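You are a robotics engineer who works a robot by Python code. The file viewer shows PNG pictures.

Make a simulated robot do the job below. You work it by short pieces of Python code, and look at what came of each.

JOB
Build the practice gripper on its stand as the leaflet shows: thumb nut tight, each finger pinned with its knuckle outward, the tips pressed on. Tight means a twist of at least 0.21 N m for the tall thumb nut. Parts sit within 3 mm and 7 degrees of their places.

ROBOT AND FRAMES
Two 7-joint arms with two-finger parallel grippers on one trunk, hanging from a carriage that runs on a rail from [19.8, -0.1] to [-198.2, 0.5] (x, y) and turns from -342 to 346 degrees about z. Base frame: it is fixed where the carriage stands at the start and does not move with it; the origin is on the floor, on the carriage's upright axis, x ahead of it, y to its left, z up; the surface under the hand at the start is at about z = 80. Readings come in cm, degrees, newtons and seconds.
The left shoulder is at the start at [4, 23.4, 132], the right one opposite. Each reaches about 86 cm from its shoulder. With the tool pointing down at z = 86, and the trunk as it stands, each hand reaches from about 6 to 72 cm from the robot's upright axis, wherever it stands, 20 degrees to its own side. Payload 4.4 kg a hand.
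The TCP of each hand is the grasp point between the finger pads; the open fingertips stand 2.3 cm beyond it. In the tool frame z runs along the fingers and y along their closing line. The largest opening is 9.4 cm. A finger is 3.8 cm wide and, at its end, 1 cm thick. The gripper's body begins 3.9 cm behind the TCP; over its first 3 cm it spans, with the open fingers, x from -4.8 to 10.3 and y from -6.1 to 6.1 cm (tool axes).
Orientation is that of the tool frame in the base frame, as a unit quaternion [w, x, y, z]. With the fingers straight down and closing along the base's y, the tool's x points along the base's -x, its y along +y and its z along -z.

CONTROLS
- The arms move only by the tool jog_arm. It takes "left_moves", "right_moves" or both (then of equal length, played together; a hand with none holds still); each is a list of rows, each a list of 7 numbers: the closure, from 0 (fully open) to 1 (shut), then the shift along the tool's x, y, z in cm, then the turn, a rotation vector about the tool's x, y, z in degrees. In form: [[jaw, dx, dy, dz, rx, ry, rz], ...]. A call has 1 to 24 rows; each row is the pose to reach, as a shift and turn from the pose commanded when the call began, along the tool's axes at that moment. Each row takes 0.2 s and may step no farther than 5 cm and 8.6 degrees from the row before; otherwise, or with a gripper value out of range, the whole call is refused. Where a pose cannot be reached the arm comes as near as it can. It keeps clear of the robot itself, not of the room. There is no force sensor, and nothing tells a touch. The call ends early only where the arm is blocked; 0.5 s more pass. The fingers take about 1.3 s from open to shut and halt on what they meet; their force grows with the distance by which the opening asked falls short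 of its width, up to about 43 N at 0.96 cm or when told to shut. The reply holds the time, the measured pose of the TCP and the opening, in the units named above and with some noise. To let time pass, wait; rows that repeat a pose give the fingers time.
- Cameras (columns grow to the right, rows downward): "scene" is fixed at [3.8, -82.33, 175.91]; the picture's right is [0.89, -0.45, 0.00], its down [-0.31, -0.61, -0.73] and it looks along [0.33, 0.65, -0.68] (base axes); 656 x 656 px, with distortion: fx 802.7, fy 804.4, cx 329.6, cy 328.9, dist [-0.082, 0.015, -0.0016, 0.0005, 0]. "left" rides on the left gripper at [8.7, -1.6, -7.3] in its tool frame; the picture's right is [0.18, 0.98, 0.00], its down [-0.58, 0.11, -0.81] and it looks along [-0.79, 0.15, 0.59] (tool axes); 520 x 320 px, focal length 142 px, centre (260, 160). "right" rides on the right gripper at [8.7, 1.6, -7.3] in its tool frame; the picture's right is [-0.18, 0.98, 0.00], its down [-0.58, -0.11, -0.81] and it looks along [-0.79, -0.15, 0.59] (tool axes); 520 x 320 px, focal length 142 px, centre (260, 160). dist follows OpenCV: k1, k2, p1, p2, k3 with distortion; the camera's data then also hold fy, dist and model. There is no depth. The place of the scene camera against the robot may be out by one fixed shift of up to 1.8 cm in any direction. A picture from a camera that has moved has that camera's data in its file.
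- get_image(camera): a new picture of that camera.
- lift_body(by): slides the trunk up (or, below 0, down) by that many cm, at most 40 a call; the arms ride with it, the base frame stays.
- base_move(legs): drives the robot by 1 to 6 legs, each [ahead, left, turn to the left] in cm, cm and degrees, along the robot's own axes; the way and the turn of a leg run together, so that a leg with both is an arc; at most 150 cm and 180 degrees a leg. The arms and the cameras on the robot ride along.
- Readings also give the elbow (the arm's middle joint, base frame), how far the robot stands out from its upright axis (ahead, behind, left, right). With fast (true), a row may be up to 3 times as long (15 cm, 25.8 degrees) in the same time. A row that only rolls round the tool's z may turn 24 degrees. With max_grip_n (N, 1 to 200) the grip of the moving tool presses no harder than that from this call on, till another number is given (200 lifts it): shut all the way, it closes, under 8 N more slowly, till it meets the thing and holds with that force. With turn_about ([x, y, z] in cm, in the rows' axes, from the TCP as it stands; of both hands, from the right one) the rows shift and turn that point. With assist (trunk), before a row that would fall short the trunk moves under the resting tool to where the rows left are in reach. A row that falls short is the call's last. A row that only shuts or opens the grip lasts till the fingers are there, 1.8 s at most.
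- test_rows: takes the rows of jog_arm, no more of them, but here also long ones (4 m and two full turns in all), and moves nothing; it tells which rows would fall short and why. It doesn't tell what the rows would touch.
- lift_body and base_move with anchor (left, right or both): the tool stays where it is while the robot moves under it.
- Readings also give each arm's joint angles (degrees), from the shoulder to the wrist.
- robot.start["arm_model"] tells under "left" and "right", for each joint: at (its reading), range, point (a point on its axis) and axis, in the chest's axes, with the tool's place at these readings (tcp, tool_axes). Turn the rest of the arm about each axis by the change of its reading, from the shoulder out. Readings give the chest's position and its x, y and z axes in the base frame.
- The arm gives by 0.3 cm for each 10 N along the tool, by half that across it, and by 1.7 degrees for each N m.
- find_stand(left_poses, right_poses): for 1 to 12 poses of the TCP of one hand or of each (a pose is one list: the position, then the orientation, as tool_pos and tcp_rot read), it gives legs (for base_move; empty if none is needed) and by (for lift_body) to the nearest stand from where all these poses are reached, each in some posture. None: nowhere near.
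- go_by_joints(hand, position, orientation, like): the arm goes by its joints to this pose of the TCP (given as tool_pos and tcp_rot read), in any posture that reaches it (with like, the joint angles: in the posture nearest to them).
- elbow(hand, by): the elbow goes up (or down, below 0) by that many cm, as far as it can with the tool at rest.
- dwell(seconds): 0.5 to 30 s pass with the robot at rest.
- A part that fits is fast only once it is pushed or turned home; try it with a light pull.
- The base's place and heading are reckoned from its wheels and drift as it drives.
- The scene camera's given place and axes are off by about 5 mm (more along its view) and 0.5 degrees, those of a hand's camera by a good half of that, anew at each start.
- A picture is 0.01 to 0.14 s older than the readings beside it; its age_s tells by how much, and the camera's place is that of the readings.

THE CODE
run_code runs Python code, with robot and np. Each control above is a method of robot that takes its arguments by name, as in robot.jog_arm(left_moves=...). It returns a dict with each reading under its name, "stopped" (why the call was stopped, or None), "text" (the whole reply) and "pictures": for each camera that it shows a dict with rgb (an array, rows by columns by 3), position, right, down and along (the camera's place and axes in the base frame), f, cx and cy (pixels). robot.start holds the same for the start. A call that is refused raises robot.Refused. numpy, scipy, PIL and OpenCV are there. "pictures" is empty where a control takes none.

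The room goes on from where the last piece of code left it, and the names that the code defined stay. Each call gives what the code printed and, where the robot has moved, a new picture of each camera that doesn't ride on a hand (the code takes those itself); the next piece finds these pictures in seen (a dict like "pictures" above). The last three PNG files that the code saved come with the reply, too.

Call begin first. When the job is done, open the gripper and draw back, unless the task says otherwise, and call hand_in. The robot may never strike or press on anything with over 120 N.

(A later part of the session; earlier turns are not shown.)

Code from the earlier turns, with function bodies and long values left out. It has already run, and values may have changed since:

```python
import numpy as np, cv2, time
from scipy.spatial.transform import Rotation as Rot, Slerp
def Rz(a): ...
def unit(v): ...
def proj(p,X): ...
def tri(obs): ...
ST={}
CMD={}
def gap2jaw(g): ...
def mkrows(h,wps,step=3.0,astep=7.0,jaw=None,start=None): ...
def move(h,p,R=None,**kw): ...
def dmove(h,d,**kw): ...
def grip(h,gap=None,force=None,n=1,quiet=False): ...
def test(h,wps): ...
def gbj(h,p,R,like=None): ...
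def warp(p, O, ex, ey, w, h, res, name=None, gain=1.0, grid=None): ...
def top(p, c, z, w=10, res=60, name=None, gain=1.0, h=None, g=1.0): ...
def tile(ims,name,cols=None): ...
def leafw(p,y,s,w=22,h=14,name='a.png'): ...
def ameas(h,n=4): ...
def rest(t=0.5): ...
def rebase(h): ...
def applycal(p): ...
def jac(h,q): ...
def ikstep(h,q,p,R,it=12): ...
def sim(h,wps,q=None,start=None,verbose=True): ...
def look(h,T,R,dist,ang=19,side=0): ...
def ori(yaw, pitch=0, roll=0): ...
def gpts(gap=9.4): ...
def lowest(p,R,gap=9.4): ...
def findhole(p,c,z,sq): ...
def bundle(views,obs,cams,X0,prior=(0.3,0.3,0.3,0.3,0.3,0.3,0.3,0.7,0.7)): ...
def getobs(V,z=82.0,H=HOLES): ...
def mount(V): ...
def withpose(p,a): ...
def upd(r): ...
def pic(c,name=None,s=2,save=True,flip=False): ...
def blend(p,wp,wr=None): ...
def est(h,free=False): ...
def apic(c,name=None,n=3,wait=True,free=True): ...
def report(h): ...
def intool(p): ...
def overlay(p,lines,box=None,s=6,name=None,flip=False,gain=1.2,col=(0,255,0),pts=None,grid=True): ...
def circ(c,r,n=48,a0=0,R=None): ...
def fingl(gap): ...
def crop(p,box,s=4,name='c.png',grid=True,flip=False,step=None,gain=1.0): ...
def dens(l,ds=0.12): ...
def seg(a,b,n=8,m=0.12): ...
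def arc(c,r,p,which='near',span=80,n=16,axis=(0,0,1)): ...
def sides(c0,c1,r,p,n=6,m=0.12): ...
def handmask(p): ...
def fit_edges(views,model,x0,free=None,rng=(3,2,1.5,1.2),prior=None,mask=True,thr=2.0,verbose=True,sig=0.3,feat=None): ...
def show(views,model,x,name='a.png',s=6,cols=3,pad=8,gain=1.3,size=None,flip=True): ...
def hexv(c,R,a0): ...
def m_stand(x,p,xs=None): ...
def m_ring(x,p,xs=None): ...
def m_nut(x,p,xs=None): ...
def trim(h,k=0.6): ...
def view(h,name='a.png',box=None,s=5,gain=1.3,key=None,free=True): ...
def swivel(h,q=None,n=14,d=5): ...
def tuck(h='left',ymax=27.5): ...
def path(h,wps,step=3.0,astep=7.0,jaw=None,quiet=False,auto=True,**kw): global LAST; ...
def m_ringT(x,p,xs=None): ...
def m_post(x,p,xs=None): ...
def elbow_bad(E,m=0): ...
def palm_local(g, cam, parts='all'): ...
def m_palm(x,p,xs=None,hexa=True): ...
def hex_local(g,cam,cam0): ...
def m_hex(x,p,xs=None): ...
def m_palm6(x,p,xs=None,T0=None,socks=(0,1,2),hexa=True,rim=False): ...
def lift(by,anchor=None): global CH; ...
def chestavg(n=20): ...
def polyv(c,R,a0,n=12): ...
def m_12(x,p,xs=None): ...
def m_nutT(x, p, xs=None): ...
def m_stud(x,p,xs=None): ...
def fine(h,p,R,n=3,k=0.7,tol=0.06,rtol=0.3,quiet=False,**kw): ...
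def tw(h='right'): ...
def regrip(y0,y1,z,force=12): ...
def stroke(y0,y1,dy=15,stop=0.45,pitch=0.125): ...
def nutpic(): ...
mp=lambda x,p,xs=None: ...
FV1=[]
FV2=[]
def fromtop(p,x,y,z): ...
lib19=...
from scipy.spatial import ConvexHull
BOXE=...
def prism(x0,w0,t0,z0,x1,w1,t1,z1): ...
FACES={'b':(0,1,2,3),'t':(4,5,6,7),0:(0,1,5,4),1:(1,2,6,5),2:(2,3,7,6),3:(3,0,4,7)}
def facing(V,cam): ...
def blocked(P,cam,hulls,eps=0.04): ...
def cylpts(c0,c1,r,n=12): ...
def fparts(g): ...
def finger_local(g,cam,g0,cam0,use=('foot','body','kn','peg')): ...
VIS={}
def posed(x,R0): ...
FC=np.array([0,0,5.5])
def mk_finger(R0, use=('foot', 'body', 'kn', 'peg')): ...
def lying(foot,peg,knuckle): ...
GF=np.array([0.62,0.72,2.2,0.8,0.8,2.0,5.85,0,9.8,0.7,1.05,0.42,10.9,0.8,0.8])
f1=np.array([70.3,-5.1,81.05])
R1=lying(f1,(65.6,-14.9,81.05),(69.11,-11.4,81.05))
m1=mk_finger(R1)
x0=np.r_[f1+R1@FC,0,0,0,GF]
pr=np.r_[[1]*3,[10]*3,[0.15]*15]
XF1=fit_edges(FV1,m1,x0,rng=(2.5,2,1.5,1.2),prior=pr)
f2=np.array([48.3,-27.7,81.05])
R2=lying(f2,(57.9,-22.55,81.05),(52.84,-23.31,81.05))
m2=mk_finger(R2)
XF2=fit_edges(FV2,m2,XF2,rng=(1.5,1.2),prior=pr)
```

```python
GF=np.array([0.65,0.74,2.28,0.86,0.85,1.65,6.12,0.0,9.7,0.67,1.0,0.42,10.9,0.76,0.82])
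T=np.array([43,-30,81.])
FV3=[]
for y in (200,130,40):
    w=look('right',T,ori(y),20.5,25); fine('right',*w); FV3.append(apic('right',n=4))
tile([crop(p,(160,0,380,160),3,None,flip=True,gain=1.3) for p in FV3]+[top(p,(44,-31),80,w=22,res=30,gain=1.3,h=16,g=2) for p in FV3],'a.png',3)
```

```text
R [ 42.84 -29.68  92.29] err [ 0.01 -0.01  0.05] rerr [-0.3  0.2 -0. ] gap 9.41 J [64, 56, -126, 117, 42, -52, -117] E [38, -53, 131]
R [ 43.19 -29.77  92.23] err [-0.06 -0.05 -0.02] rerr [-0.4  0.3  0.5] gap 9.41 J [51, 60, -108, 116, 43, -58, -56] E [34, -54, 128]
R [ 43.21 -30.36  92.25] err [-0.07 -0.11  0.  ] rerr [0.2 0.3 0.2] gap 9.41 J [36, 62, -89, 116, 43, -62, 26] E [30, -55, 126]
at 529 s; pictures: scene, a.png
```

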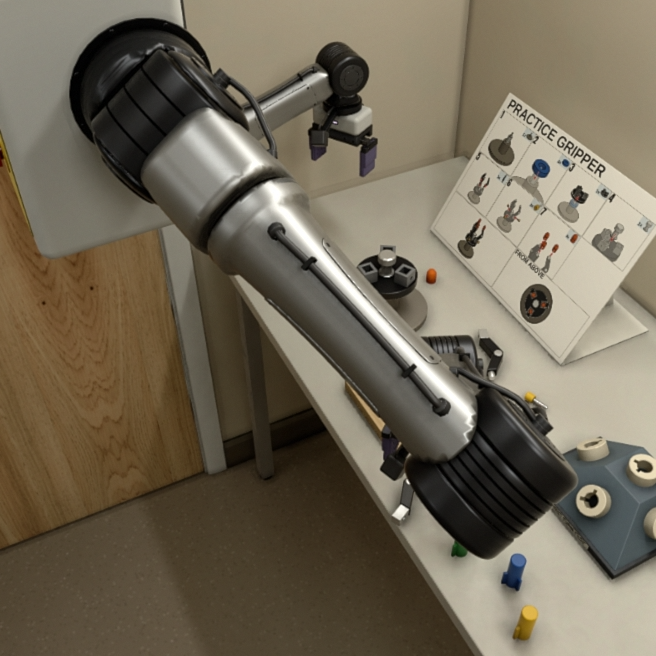

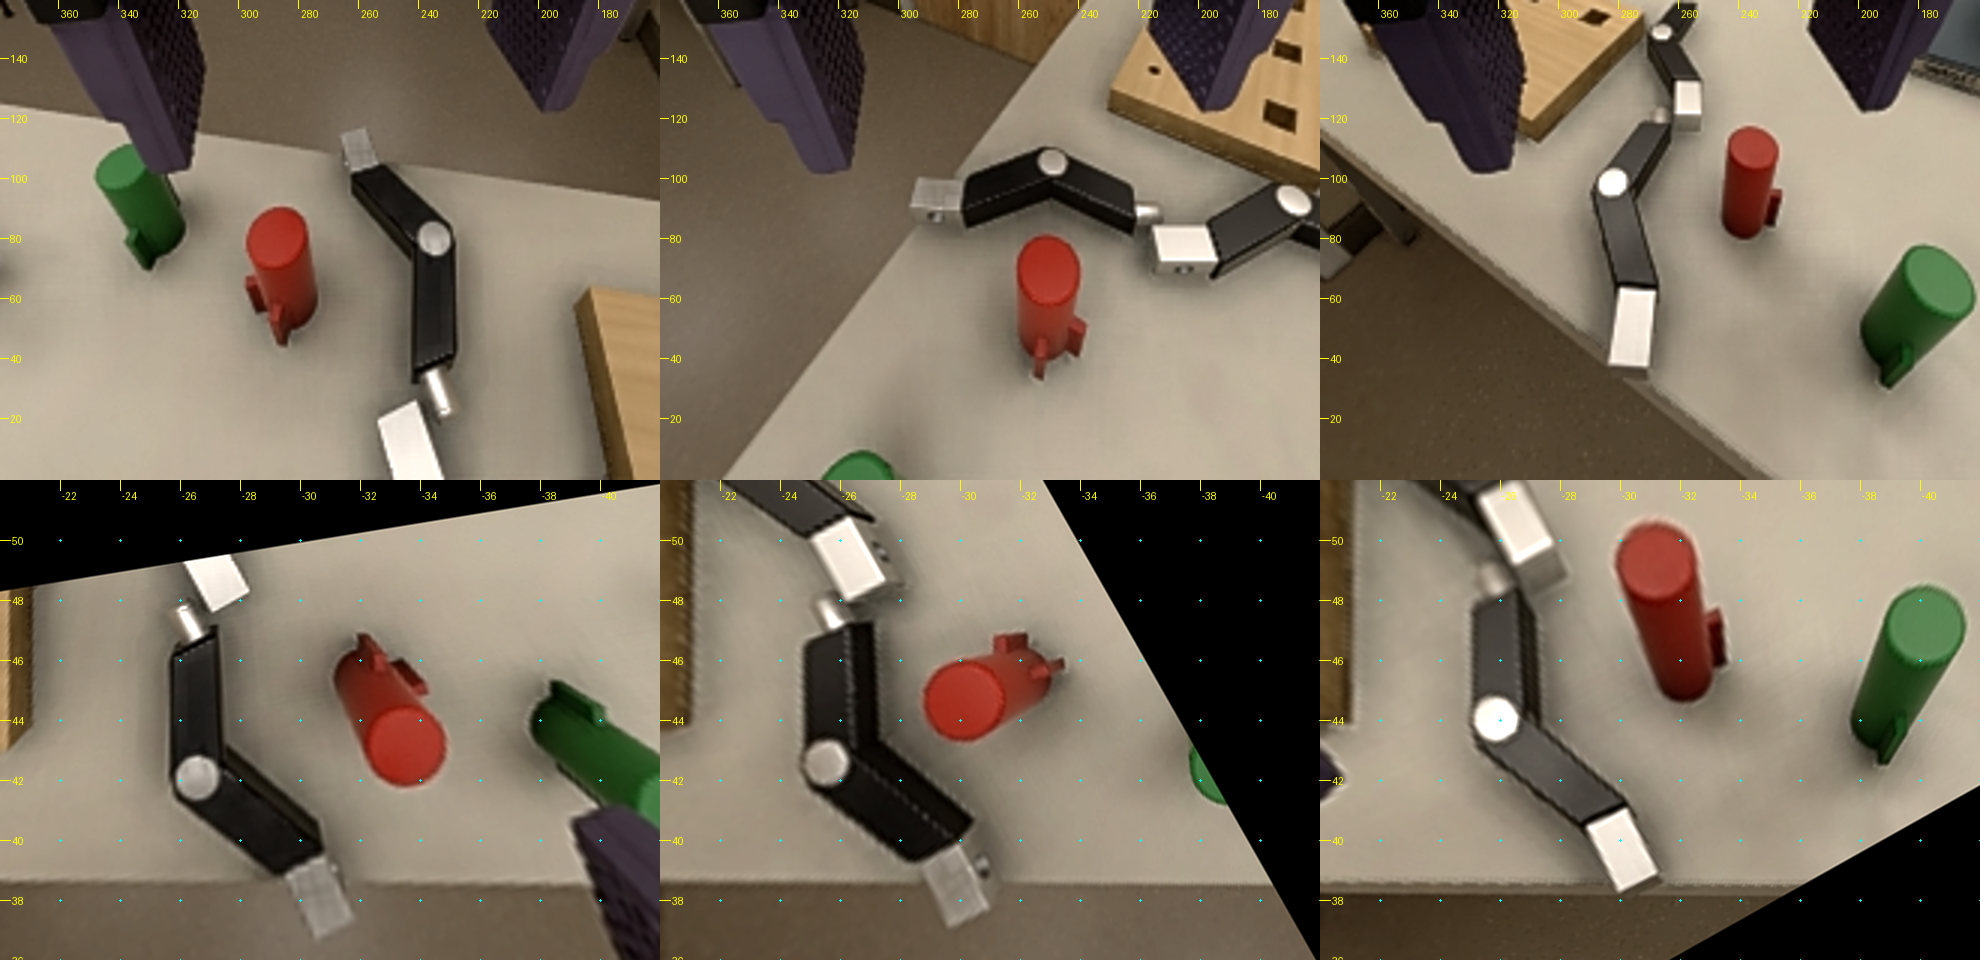

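```python
print('red top',tri([fromtop(FV3[0],43.15,-33.5,80),fromtop(FV3[1],44.65,-30.15,80),fromtop(FV3[2],49.3,-31.15,80)]))
print('green top',tri([(FV3[0],339,104),fromtop(FV3[2],47.15,-40.15,80)]))
f3=np.array([38.5,-31.0,81.05]); R3=lying(f3,(48.1,-26.0,81.05),(43.12,-26.73,81.05)); m3=mk_finger(R3)
XF3=fit_edges(FV3,m3,np.r_[f3+R3@FC,0,0,0],rng=(4,3,2,1.5,1.2))
XF1=fit_edges(FV1,m1,XF1[:6],rng=(1.5,1.2)); XF2=fit_edges(FV2,m2,XF2[:6],rng=(1.5,1.2))
FP={}
for k,x,R in ((1,XF1,R1),(2,XF2,R2),(3,XF3,R3)):
    o,M=posed(x,R); FP[k]=(o-M@FC,M); print(k,FP[k][0],'z',M[:,2],'y',M[:,1],'dir',np.degrees(np.arctan2(M[1,2],M[0,2])))
show(FV3,m3,XF3,'a.png',size=600,gain=1.5)
```

```text
red top (array([ 45.48, -32.11,  85.43]), [0.04174152312348154, 0.0502233103135882, 0.03601198568394626])
green top (array([ 43.96, -38.64,  85.43]), [0.0013259568579913616, 0.00132595685798363])
fit [ 43.2  -28.47  80.99   4.87   2.26  -1.37] sd [0.   0.01 0.01 0.29 0.21 0.07] medpx 0.20 n 535
fit [ 67.93 -10.14  81.    -1.29  -3.59  -0.42] sd [0.   0.   0.01 0.15 0.27 0.07] medpx 0.29 n 523
fit [ 52.98 -25.02  81.1    2.4    0.78   1.31] sd [0.   0.   0.01 0.24 0.19 0.07] medpx 0.21 n 508
1 [70.34 -5.2  81.04] z [-0.44 -0.9  -0.01] y [-0.06  0.02  1.  ] dir -116.0250105980354
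2 [ 48.19 -27.73  81.05] z [0.87 0.49 0.01] y [ 0.01 -0.04  1.  ] dir 29.512158117499453
3 [ 38.27 -30.89  80.97] z [0.9  0.44 0.  ] y [ 0.04 -0.09  1.  ] dir 26.132197616041818
at 529 s; pictures: a.png
```

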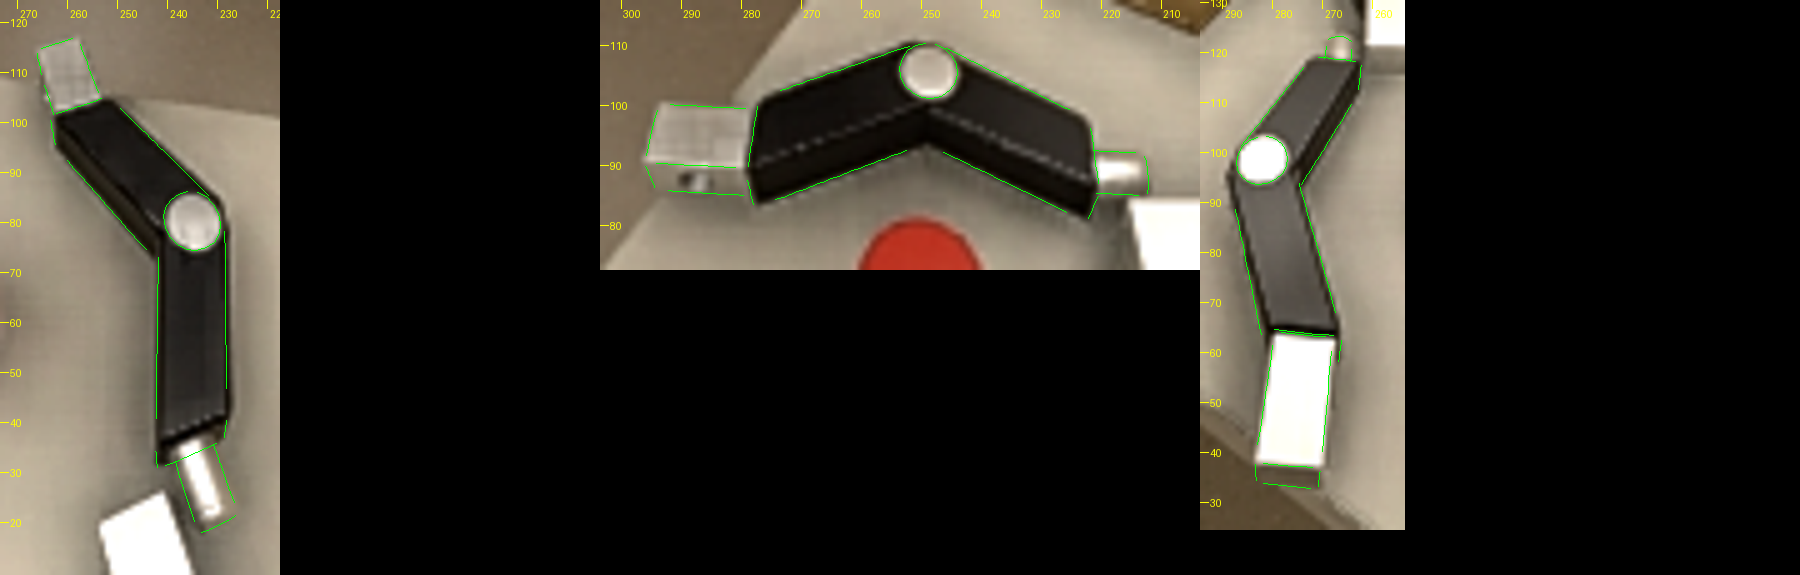

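```python
move('right',(52,-18,98),ori(64))
lift(-5)
def pick_pose(k,z=82.52,s=0.15):
    f,M=FP[k]; d=unit(M[:,2]*[1,1,0]); yaw=np.degrees(np.arctan2(d[1],d[0]))+180
    c=f+s*d; c[2]=z; return c,ori(yaw),yaw
c,Rp,yaw=pick_pose(1); print(c,yaw)
sim('right',[(c+[0,0,8],Rp),(c,Rp)])
move('right',c+[0,0,8],Rp,jaw=gap2jaw(3.2))
fine('right',c+[0,0,2.5],Rp)
move('right',c,Rp,step=0.8)
p=apic('right'); x=fit_edges([p],m1,XF1,free=[0,1,5],rng=(2,1.5,1.2)); print(XF1)
o,M=posed(x,R1); P,R=p['pose']; print('foot in tool',R.T@(o-M@FC-P))
overlay(p,m1(x,p),(200,0,320,170),6,'a.png',flip=True,gain=1.6)
```

```text
R [ 51.93 -18.18  98.  ] err [-0.07 -0.18  0.  ] rerr [-0.   0.5  0.2] gap 9.41 J [50, 44, -90, 113, 53, -77, 9] E [41, -47, 123]
chest [14.11, -0.0, 137.13] [ 14.04   0.01 136.99]
[70.27 -5.33 82.52] 63.974989401964606
sim right maxerr 0.00 elbow y -45.3 -23.5 zmin 114.5 end q [ 53.   5. -87.  44.  63. -64. -19.] elbow [ 48. -23. 114.]
R [70.01 -5.42 90.41] err [-0.26 -0.09 -0.11] rerr [-0.1  0.3  0.1] gap 3.4 J [57, 13, -85, 63, 62, -74, -11] E [49, -29, 117]
R [70.28 -5.41 85.01] err [ 0.01 -0.08 -0.01] rerr [ 0.1 -0.3 -0.3] gap 3.2 J [54, 8, -86, 52, 62, -67, -15] E [49, -25, 115]
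R [70.15 -5.51 82.5 ] err [-0.12 -0.18 -0.02] rerr [ 0.2 -0.3 -0.3] gap 3.2 J [52, 6, -86, 46, 62, -64, -18] E [48, -24, 114]
fit [ 67.91 -10.12  81.    -1.29  -3.59   0.86] sd [0.01 0.01 0.09] medpx 0.53 n 113
[ 67.93 -10.14  81.    -1.29  -3.59  -0.42]
foot in tool [-0.26  0.1   1.46]
at 539 s; pictures: scene, a.png
```

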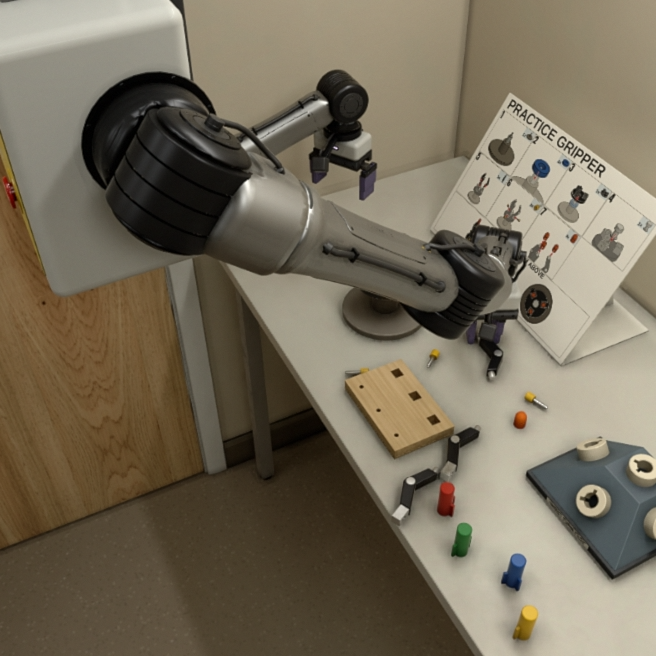

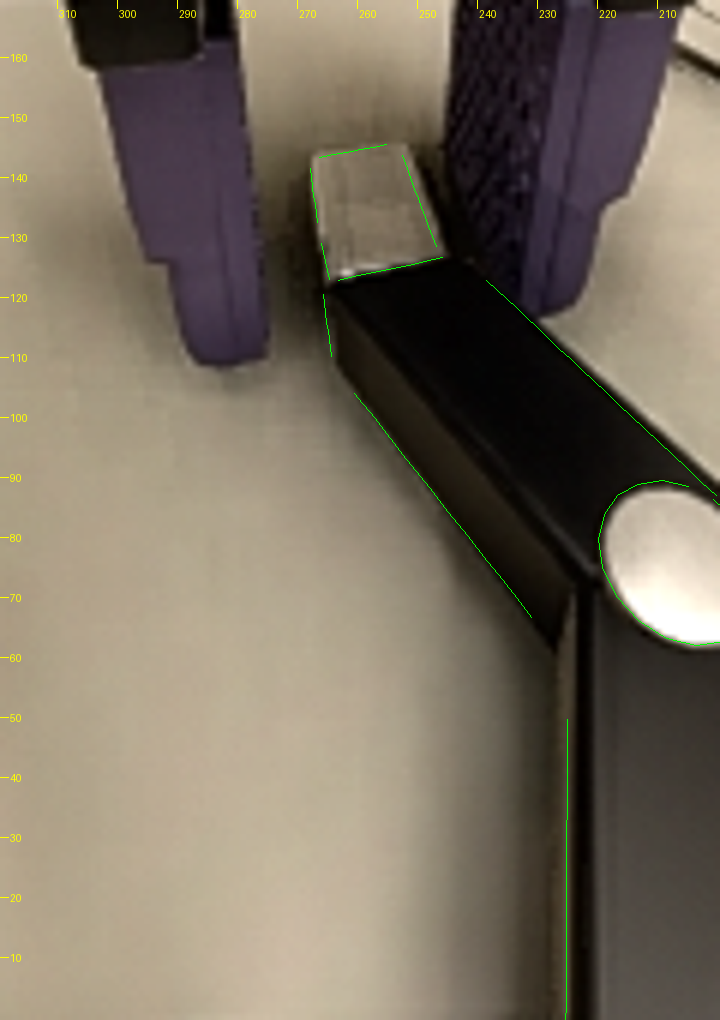

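```python
dmove('right',-0.15*Rp[:,0],step=0.3)
grip('right',None,force=30)
dmove('right',(0,0,3),step=0.8)
RT=np.stack([[0,-1,0],[0,0,-1],[1,0,0]],1).astype(float); mT=mk_finger(RT)
p=apic('right',n=4); q=intool(p)
xt=fit_edges([q],mT,[5.4,0,1.5,0,0,0],mask=False,prior=[.3,.1,.2,2,3,2]); 
HV=[q]
overlay(q,mT(xt,q),(170,0,320,170),6,'a.png',flip=True,gain=1.6)
```

```text
R [70.18 -5.29 82.47] err [-0.16 -0.09 -0.05] rerr [ 0.1 -0.3 -0.2] gap 3.2 J [52, 5, -86, 45, 62, -64, -19] E [48, -24, 114]
R [70.37 -5.32 82.5 ] err [ 0.03 -0.12 -0.02] rerr [ 0.1 -0.3  0.2] gap 1.38 J [52, 5, -86, 44, 62, -64, -19] E [48, -24, 114]
R [70.25 -5.3  85.46] err [-0.09 -0.1  -0.06] rerr [ 0.2 -0.3  0.2] gap 1.38 J [55, 9, -87, 53, 62, -67, -15] E [49, -26, 116]
fit [ 5.43 -0.06  1.48 -1.78  1.19  0.56] sd [0.01 0.01 0.03 0.38 0.35 0.19] medpx 0.28 n 129
at 542 s; pictures: scene, a.png
```

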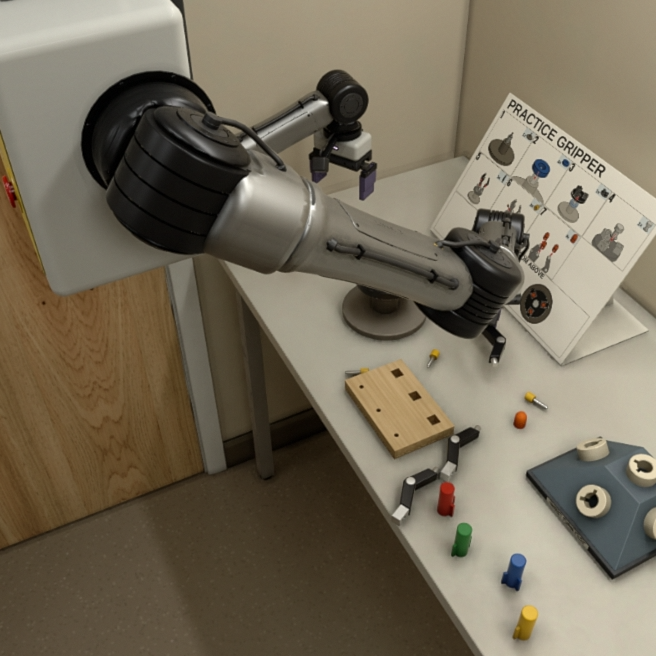

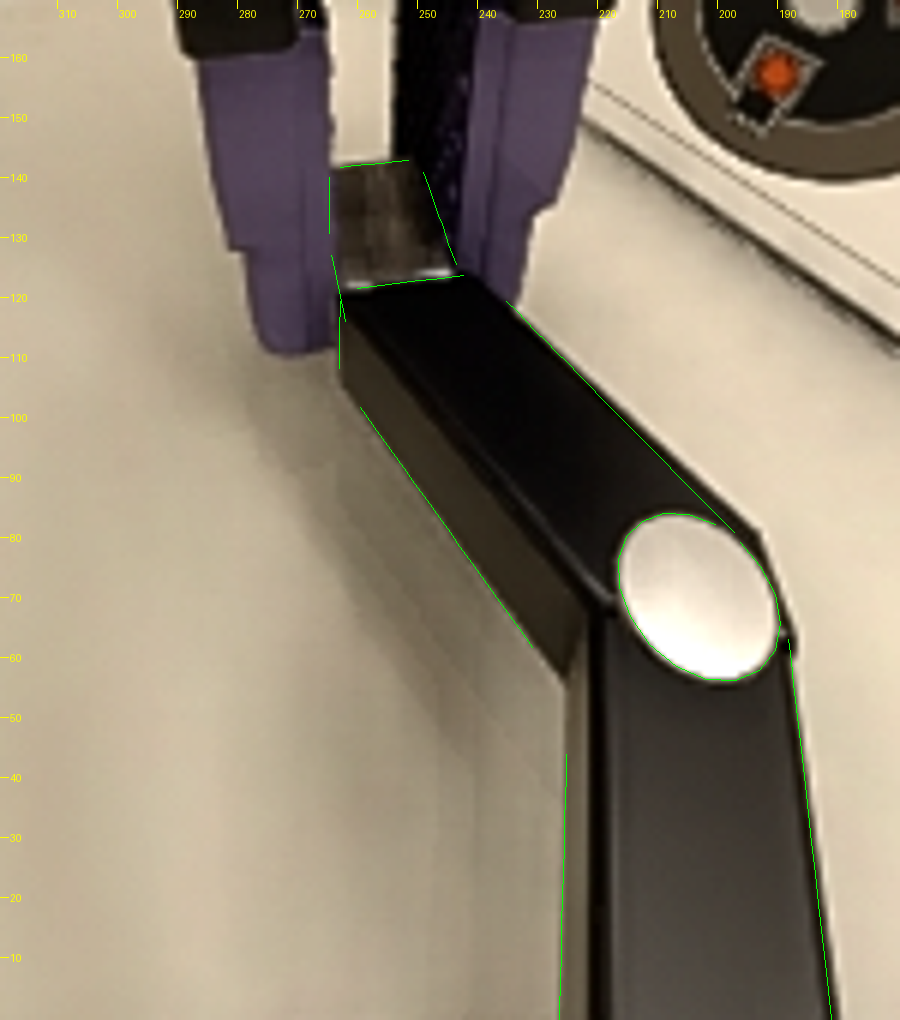

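```python
move('right',(58,-12,92),Rp)
lift(9)
PHI=70; HF=np.array([50,-7,93.])
Rh=ori(PHI,90,180)
def right_for(foot,xt):
    o,M=posed(xt,RT); f=o-M@FC; return foot-Rh@f
ph=right_for(HF,xt); print(ph)
wr=[((54,-12,99),ori(70,20,70)),((52,-11,97),ori(70,45,140)),(ph,Rh)]
s=sim('right',wr); print(np.array([np.r_[o[0],o[2]] for o in s])[::5].round(0)); print(min(lowest(*w,gap=1.4) for w in mkrows('right',wr)))
Mf=Rh@RT; print(Mf)
RLT=np.stack([[1,0,0],[0,-1,0],[0,0,-1]],1).astype(float)
def left_for(foot,M,fx=0.7,fz=9.35): return foot+M@[fx,0,fz],M@RLT.T
pl,Rl=left_for(HF,Mf)
wl=[((56,12,106),ori(0)),(pl+[0,0,5.5],Rl),(pl,Rl)]
s=sim('left',wl); print(np.array([np.r_[o[0],o[2]] for o in s])[::3].round(0))
```

```text
R [ 57.9  -12.14  92.05] err [-0.1  -0.14  0.05] rerr [0.1 0.1 0.2] gap 1.38 J [54, 32, -89, 99, 56, -77, 6] E [45, -41, 117]
chest [14.0, -0.02, 145.96] [ 14.04   0.01 145.99]
[49.56 -8.54 93.06]
sim right maxerr 0.00 elbow y -47.7 -39.2 zmin 112.1 end q [   4.   28.  -49.   76.  -25.   43. -139.] elbow [ 22. -39. 112.]
[[  54.   33.  -91.  100.   55.  -75.    2.   45.  -41.  127.]
 [  55.   36.  -97.  105.   50.  -63.  -24.   44.  -43.  128.]
 [  58.   39. -104.  107.   49.  -49.  -53.   44.  -45.  129.]
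 [  58.   41. -110.  108.   35.  -36.  -73.   43.  -46.  129.]
 [  57.   42. -114.  106.   17.  -20.  -89.   42.  -47.  129.]
 [  32.   45.  -89.   99.  -13.   -2. -102.   33.  -48.  122.]
 [   5.   32.  -52.   81.  -25.   35. -132.   23.  -41.  113.]]
87.56449320403667
[[-0.94 -0.34  0.  ]
 [ 0.34 -0.94  0.  ]
 [ 0.    0.    1.  ]]
sim left maxerr 0.01 elbow y 20.8 30.8 zmin 110.3 end q [  23.    1.  -60.   96.   22. -106.   44.] elbow [ 34.  22. 112.]
[[  14.   12.   -4.   98.   13. -111.   32.   30.   31.  111.]
 [  12.    8.  -13.  105.   12. -114.   29.   29.   28.  110.]
 [  16.   12.  -31.  108.   20. -115.   37.   31.   29.  111.]
 [  21.    9.  -45.  108.   23. -115.   43.   33.   27.  112.]
 [  25.    3.  -56.  105.   24. -115.   46.   35.   23.  113.]
 [  23.    1.  -60.   96.   22. -106.   44.   34.   22.  112.]]
at 545 s; pictures: scene
```

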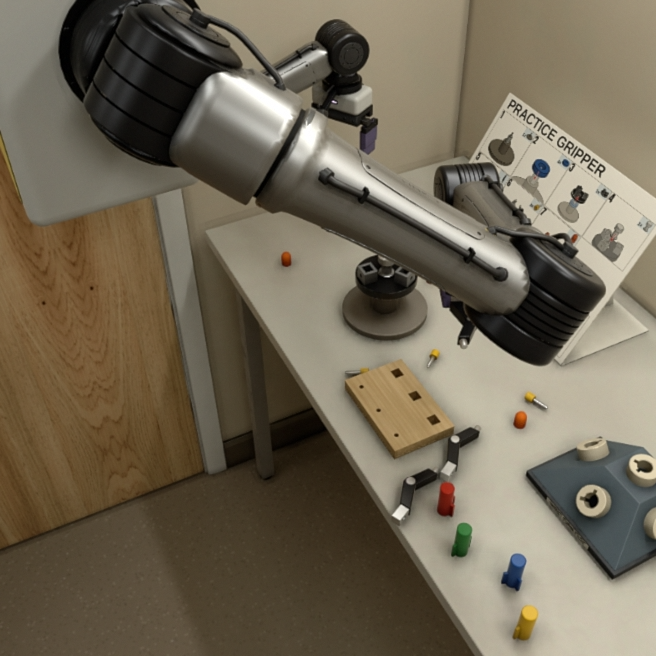

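```python
lift(3)
HF=np.array([50,-7,92.]); ph=right_for(HF,xt)
wr=[((54,-12,99),ori(70,20,70)),((52,-11,97),ori(70,45,140)),((50,-9,95),ori(70,70,170)),(ph,Rh)]
s=sim('right',wr); r=test('right',wr)
if 'every row' in r['text']:
    for w in wr: move('right',*w,astep=6)
    p=apic('right',n=4); q=intool(p)
    xt=fit_edges([q],mT,xt,mask=False,prior=[.3,.1,.2,2,3,2])
    crop(p,(120,0,400,200),4,'a.png',gain=1.3)
```

```text
chest [14.0, -0.07, 148.93] [ 14.04   0.01 148.99]
sim right maxerr 0.00 elbow y -46.5 -36.8 zmin 114.3 end q [   6.   24.  -51.   65.  -22.   49. -144.] elbow [ 24. -37. 114.]
every row is in reach
R [ 54.12 -12.13  99.27] err [ 0.12 -0.13  0.27] rerr [-0.  -0.1  0.2] gap 1.38 J [57, 38, -106, 102, 49, -43, -60] E [44, -44, 131]
R [ 52.05 -11.1   97.18] err [ 0.05 -0.1   0.18] rerr [ 0.2 -0.3  0.1] gap 1.38 J [53, 41, -114, 99, 6, -11, -94] E [41, -46, 130]
R [50.06 -9.23 95.08] err [ 0.06 -0.23  0.08] rerr [0.1 0.1 0.1] gap 1.38 J [17, 38, -70, 87, -24, 18, -120] E [28, -44, 119]
R [49.54 -8.79 92.15] err [-0.02 -0.25  0.09] rerr [ 0.2 -0.1 -0.1] gap 1.38 J [6, 25, -51, 65, -21, 49, -145] E [24, -37, 114]
fit [ 5.45 -0.03  1.47 -0.33  1.02  0.9 ] sd [0.01 0.01 0.03 0.43 0.33 0.18] medpx 0.29 n 126
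at 556 s; pictures: scene, a.png
```

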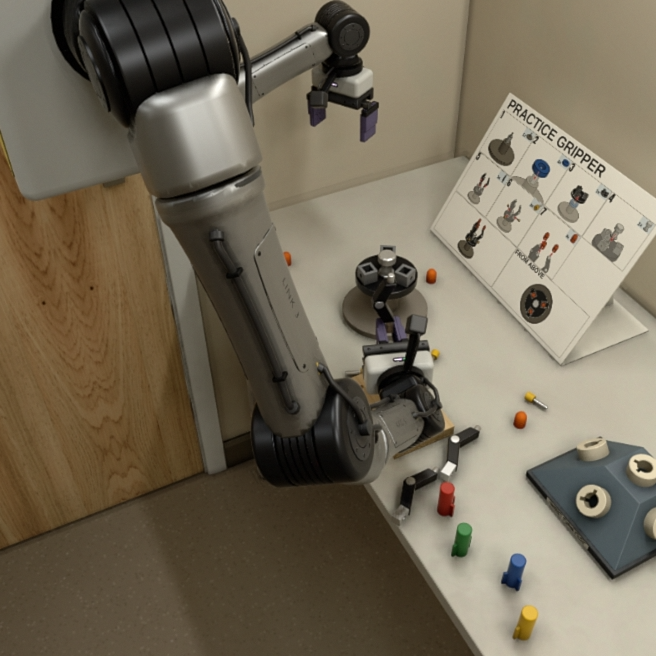

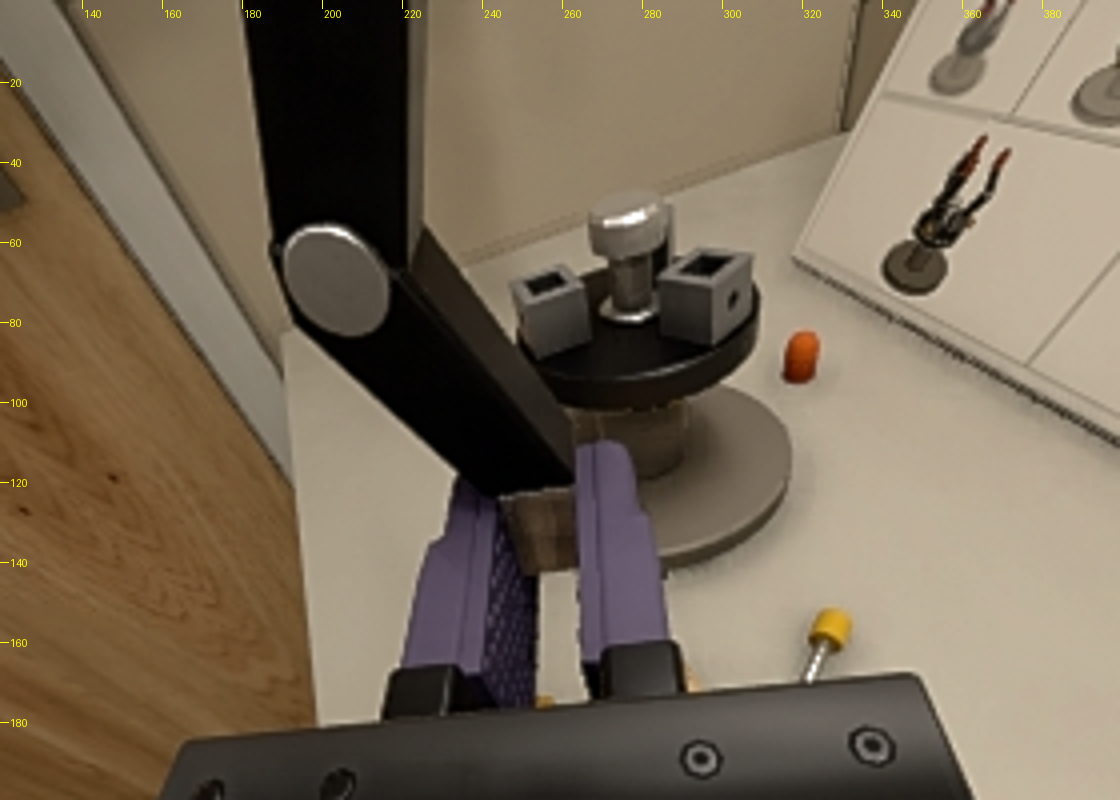

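```python
def finger_world(h,xt,RT_):
    P,R=est(h); o,M=posed(xt,RT_); return P+R@(o-M@FC),R@M
fine('right',ph,Rh)
fw,Mw=finger_world('right',xt,RT); print(fw,Mw)
pl,Rl=left_for(fw,Rh@RT)
wl=[((60,16,105),ori(10)),((56,3,106),ori(-10)),(pl+[0,0,5.3],Rl)]
s=sim('left',wl); print(np.array([np.r_[o[0],o[2]] for o in s])[::3].round(0))
path('left',wl,jaw=gap2jaw(5))
fine('left',pl+[0,0,5.3],Rl)
pL=apic('left',n=4); pR=apic('right',n=4)
mW=mk_finger(Mw); xw=np.r_[fw+Mw@FC,0,0,0]
x=fit_edges([pL,pR],mW,xw,mask=False); print(xw)
tile([overlay(pL,mW(x,pL),(215,40,305,170),7,None,flip=True,gain=1.6),overlay(pR,mW(x,pR),(170,0,290,150),6,None,gain=1.6)],'a.png')
```

```text
R [49.53 -8.51 92.13] err [-0.02  0.03  0.07] rerr [ 0.3 -0.1 -0.1] gap 1.38 J [6, 25, -51, 65, -21, 49, -145] E [24, -37, 114]
[49.96 -6.99 92.09] [[-0.94 -0.35  0.01]
 [ 0.35 -0.94 -0.03]
 [ 0.02 -0.02  1.  ]]
sim left maxerr 0.00 elbow y 15.6 30.7 zmin 113.2 end q [  11.   -9.  -45.   98.    2. -112.   26.] elbow [ 27.  16. 113.]
[[  14.   12.   -4.   96.   13. -109.   32.   30.   31.  114.]
 [  14.    8.  -12.   98.   11. -110.   30.   30.   28.  113.]
 [  14.    4.  -20.   99.    9. -110.   28.   30.   25.  113.]
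 [  14.   -0.  -30.   99.    7. -111.   25.   30.   22.  113.]
 [  13.   -5.  -38.   99.    4. -112.   25.   29.   18.  113.]]
L [ 49.36  -6.87 106.74] err [ 0.05 -0.11  0.  ] rerr [ 0.1 -0.3  0.1] gap 4.99 J [11, -9, -44, 98, 1, -112, 26] E [28, 15, 113]
L [ 49.33  -6.78 106.73] err [ 0.02 -0.02 -0.01] rerr [0.1 0.1 0. ] gap 4.99 J [11, -9, -44, 98, 2, -112, 26] E [27, 16, 113]
fit [49.97 -7.13 97.49  0.2  -0.06 -0.85] sd [0.01 0.01 0.01 0.16 0.11 0.45] medpx 0.40 n 214
[50.   -7.15 97.59  0.    0.    0.  ]
at 564 s; pictures: scene, a.png
```

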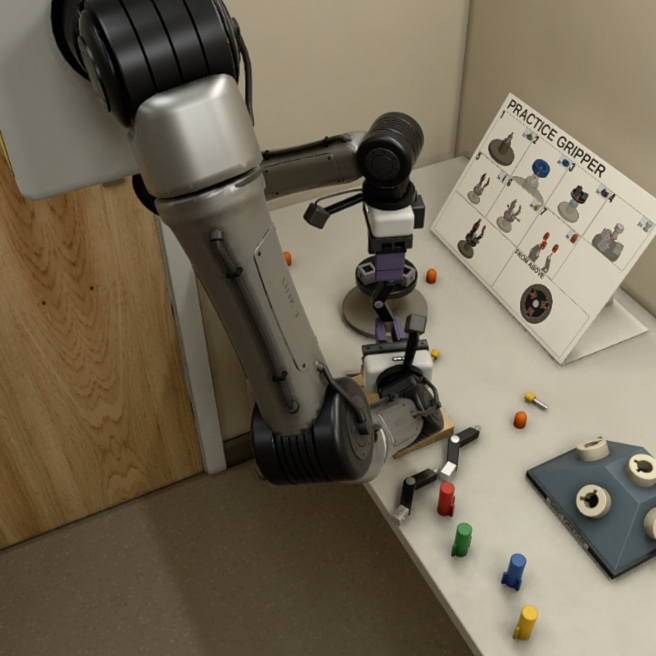

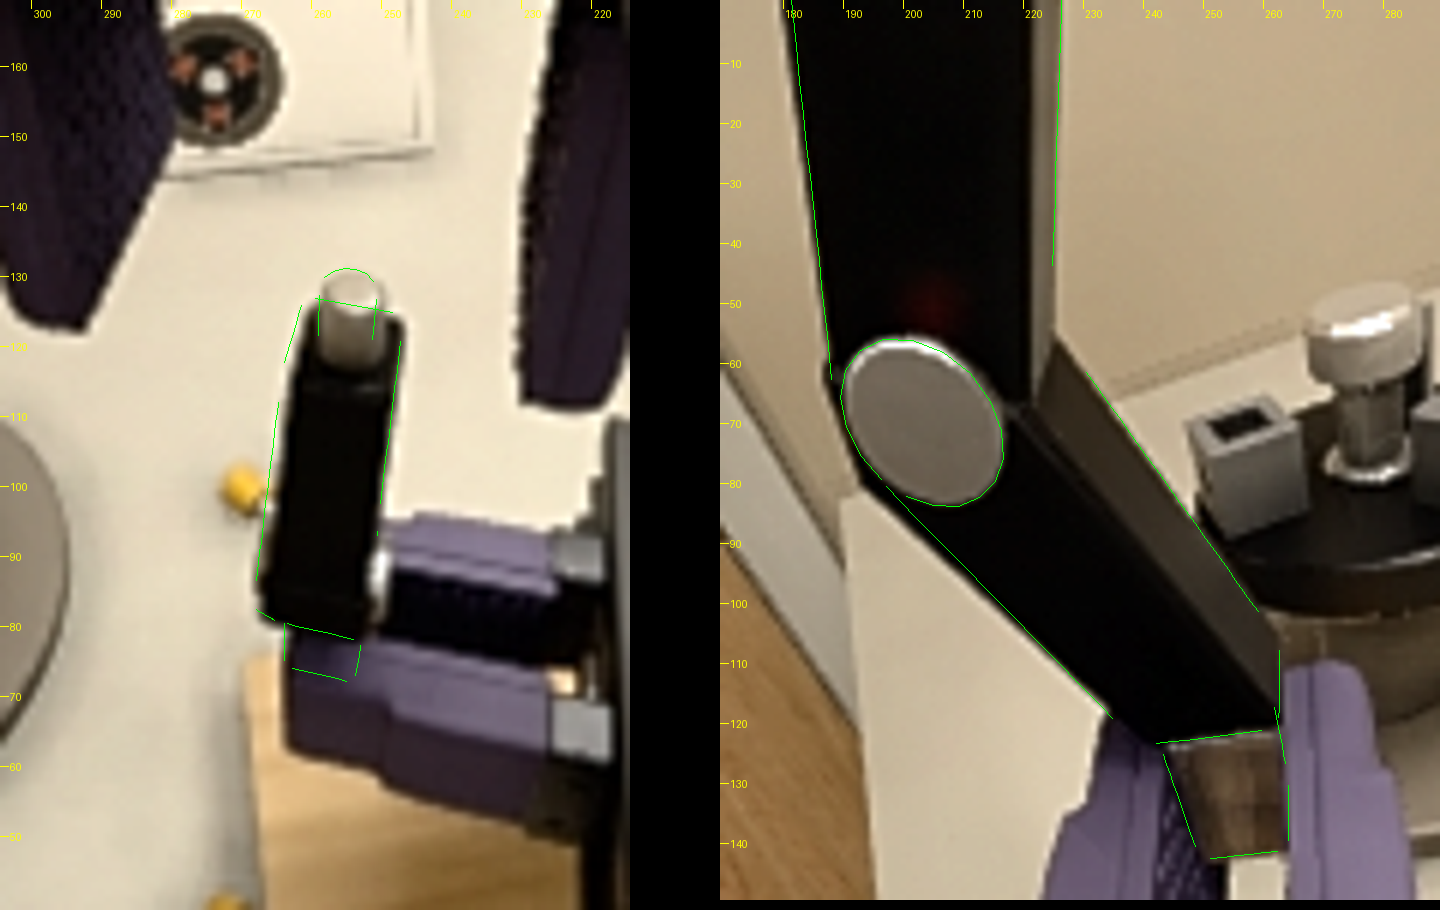

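```python
o,M=posed(x,Mw); fw=o-M@FC
M2=Rot.from_matrix([M,Rh@RT]).mean(weights=[.7,.3]).as_matrix()
pl,Rl=left_for(fw,M); Rl=M2@RLT.T
fine('left',pl+[0,0,2.5],Rl,step=1)
fine('left',pl,Rl,step=1)
pL0=apic('left',n=4)
grip('left',None,force=10); report('right')
pL=apic('left',n=4,free=False)
tile([overlay(pp,mW(x,pp),(215,70,305,185),7,None,flip=True,gain=1.6) for pp in (pL0,pL)],'a.png')
```

```text
L [ 49.39  -7.07 103.86] err [ 0.04 -0.08  0.01] rerr [ 0.2  0.  -0.1] gap 4.99 J [11, -9, -45, 93, 1, -108, 25] E [28, 16, 113]
L [ 49.42  -6.91 101.35] err [ 0.08  0.08 -0.  ] rerr [-0.6 -0.2 -0. ] gap 4.99 J [10, -8, -45, 90, 1, -104, 25] E [27, 16, 113]
L [ 49.35  -6.93 101.31] err [ 0.01  0.06 -0.04] rerr [-0.5 -0.2 -0.1] gap 1.67 J [10, -8, -45, 90, 1, -104, 25] E [27, 16, 113]
R [49.55 -8.52 92.09] err [-0.01  0.02  0.02] rerr [ 0.1 -0.  -0.2] gap 1.38 J [6, 25, -51, 65, -21, 49, -145] E [24, -37, 114]
at 572 s; pictures: scene, a.png
```

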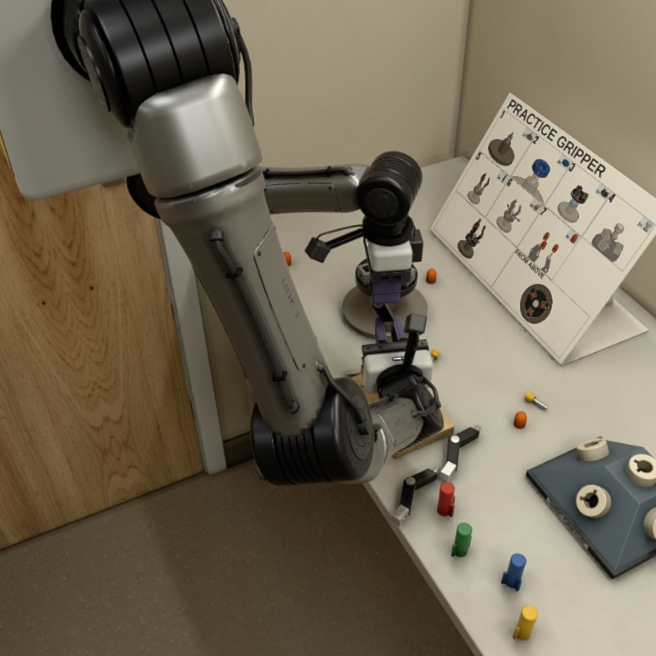

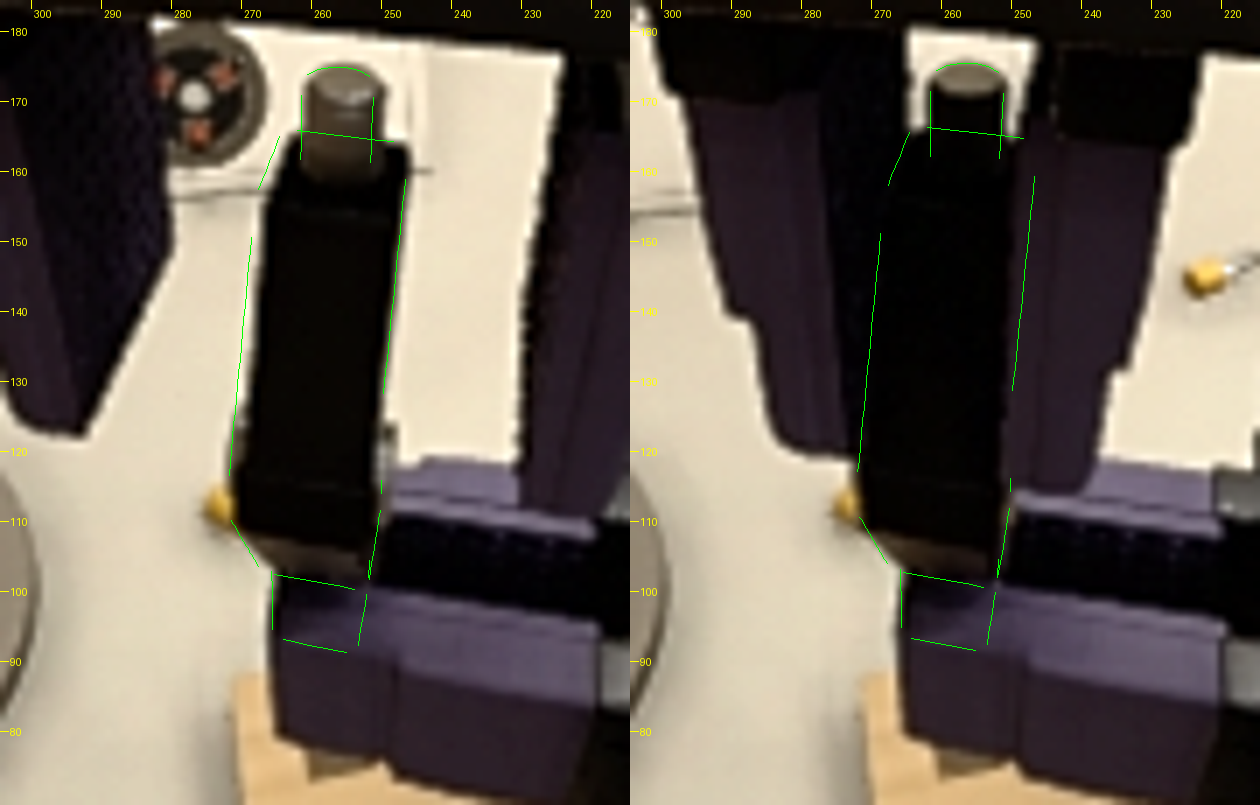

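```python
grip('left',None,force=200)
grip('right',4.0)
dmove('right',-4*Rh[:,2],step=1.5)
grip('right',9.4)
dmove('right',(0,0,1.5))
pL=apic('left',n=4); pR=apic('right',n=4)
x2=fit_edges([pL,pR],mW,x,mask=False)
tile([overlay(pL,mW(x2,pL),(215,70,305,185),7,None,flip=True,gain=1.6),overlay(pR,mW(x2,pR),(190,0,310,140),6,None,gain=1.6)],'a.png')
```

```text
L [ 49.35  -6.91 101.31] err [ 0.01  0.08 -0.04] rerr [-0.4 -0.2  0. ] gap 1.62 J [10, -8, -45, 90, 1, -104, 25] E [27, 16, 113]
R [49.54 -8.52 92.1 ] err [-0.02  0.02  0.04] rerr [ 0.2 -0.  -0.1] gap 3.97 J [6, 25, -51, 65, -21, 49, -145] E [24, -37, 114]
R [ 48.26 -12.28  92.11] err [0.07 0.01 0.05] rerr [ 0.1 -0.  -0.1] gap 3.97 J [4, 28, -50, 66, -20, 52, -145] E [22, -39, 115]
R [ 48.18 -12.25  92.11] err [-0.01  0.05  0.05] rerr [ 0.1 -0.  -0.1] gap 9.36 J [4, 28, -50, 66, -21, 52, -145] E [22, -39, 115]
R [ 48.06 -12.13  93.48] err [-0.13  0.17 -0.08] rerr [ 0.1  0.  -0.2] gap 9.36 J [4, 31, -51, 71, -19, 49, -145] E [22, -41, 116]
fit [49.96 -7.14 97.53 -0.11 -1.52 -0.65] sd [0.01 0.01 0.01 0.1  0.12 0.41] medpx 0.33 n 214
at 578 s; pictures: scene, a.png
```

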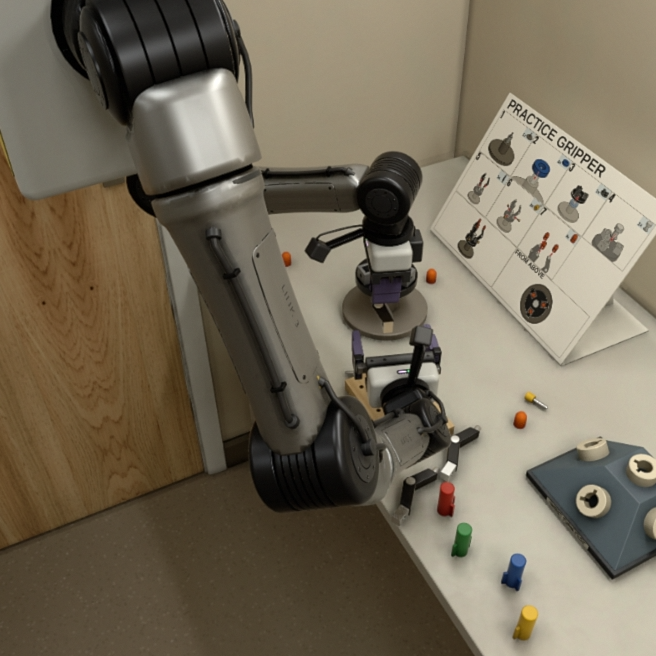

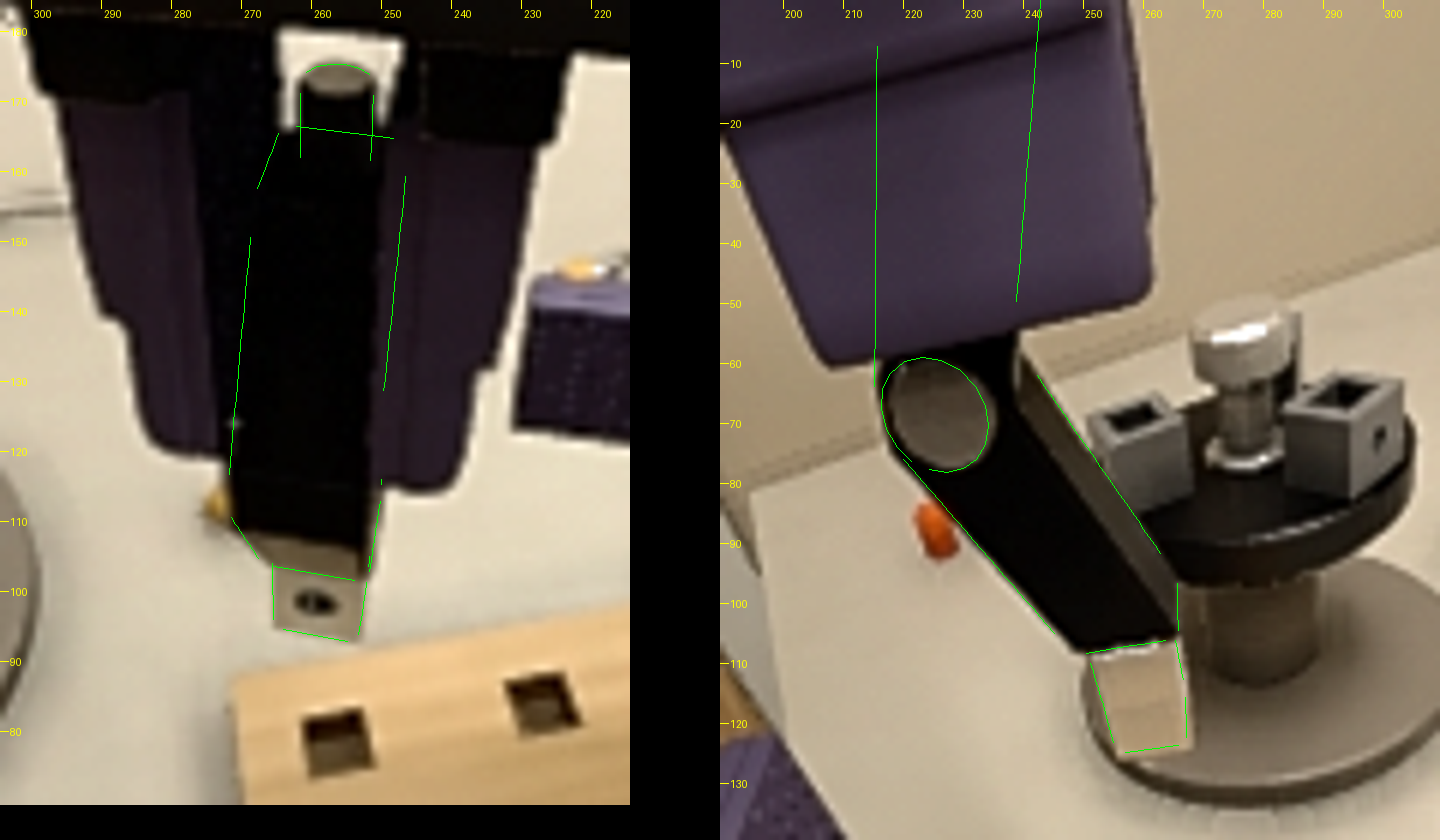

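```python
lib20=r'''
def reframe(p,pose):
    P,R=pose; q=dict(p); q['position']=R.T@(p['position']-P)
    for k in ('right','down','along'): q[k]=R.T@p[k]
    return q
def jawmask(q,gap,grow=0.1):
    # q: a picture given in the frame of the hand that hides
    M=np.zeros(q['rgb'].shape[:2],np.uint8); g=gap/2
    for s in(-1,1):
        for (z0,z1,t) in((2.3+grow,0,1.1),(0.3,-2,1.6),(-1.8,-4,2.4)):
            P=np.array([(x,s*y,z) for x in(-1.9-grow,1.9+grow) for y in(g,g+t) for z in(z0,z1)])
            if ((P-q['position'])@q['along']).min()<0.5: continue
            cv2.fillConvexPoly(M,cv2.convexHull(np.clip(proj(q,P),-3000,3000).round().astype(np.int32)),1)
    return M>0
def other_view(cam,holder,n=4,free=True):
    p=apic(cam,n=n); q=reframe(p,est(holder,free)); q['mask']=handmask(p)|jawmask(q,ST[holder+'_finger_gap']); q['world']=p
    return q
def own_view(h,n=4,free=True,hide=False):
    p=apic(h,n=n,free=free); q=intool(p); q['world']=p
    q['mask']=handmask(p) if hide else np.zeros(p['rgb'].shape[:2],bool)
    return q
'''
open('lib20.py','w').write(lib20); exec(lib20)
dmove('right',(0,0,-2.0)); fine('right',*CMD['right'])
Pl,Rl=CMD['left']; ax=Pl+Rl@[-0.7,0,0]
OV=[]
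for a in (0,50,-50,-100):
    Rr_=Rz(a)@Rl; fine('left',ax+Rr_@[0.7,0,0],Rr_); OV.append(other_view('right','left'))
qL=own_view('left')
mL=mk_finger(RLT,('foot','body','kn'))
xl=fit_edges(OV,mL,[-0.7,0,3.85,0,0,0],rng=(3,2,1.5))
xl2=fit_edges(OV,mL,np.r_[xl,GF],rng=(1.5,1.2),prior=np.r_[[1]*3,[10]*3,[0.1]*15])
show(OV,mL,xl2,'a.png',s=6,cols=4,gain=1.5,flip=False)
```

```text
R [ 48.14 -12.21  91.47] err [-0.05  0.09 -0.1 ] rerr [ 0.2 -0.1 -0.1] gap 9.36 J [5, 28, -51, 64, -19, 53, -146] E [23, -39, 115]
R [ 48.28 -12.38  91.66] err [ 0.1  -0.09  0.1 ] rerr [-0.3  0.2  0.4] gap 9.36 J [5, 28, -51, 65, -20, 52, -146] E [23, -39, 115]
L [ 49.3   -7.02 101.34] err [-0.04 -0.03 -0.01] rerr [ 0.1  0.1 -0. ] gap 1.62 J [10, -8, -45, 90, 1, -104, 25] E [27, 16, 113]
L [ 49.37  -7.63 101.34] err [-0.01 -0.05 -0.01] rerr [-0.  -0.  -0.2] gap 1.62 J [11, -9, -45, 89, 2, -104, 75] E [27, 16, 113]
L [ 49.86  -6.59 101.41] err [ 0.09 -0.02  0.06] rerr [0.  0.1 0.1] gap 1.61 J [29, 4, -70, 90, 28, -97, -1] E [37, 23, 116]
L [ 50.4   -6.61 101.22] err [ 0.05  0.03 -0.13] rerr [-0.  -0.1 -0. ] gap 1.61 J [38, 7, -81, 90, 38, -90, -42] E [42, 25, 120]
fit [-0.67  0.05  3.79 -0.04 -1.23 -0.09] sd [0.01 0.01 0.01 0.15 0.12 0.29] medpx 0.36 n 433
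fit [-0.68  0.02  3.82 -0.65 -1.2   1.01  0.67  0.79  2.34  0.85  0.86  1.66  6.07 -0.03  9.68  0.76  0.96  0.42 10.9   0.77  0.31] sd [0.02 0.01 0.01 0.11 0.26 0.25 0.01 0.01 0.01 0.01 0.01 0.02 0.02 0.09 0.1  0.01 0.01 0.1  0.1  0.1  0.1 ] medpx 0.21 n 461
at 597 s; pictures: scene, a.png
```

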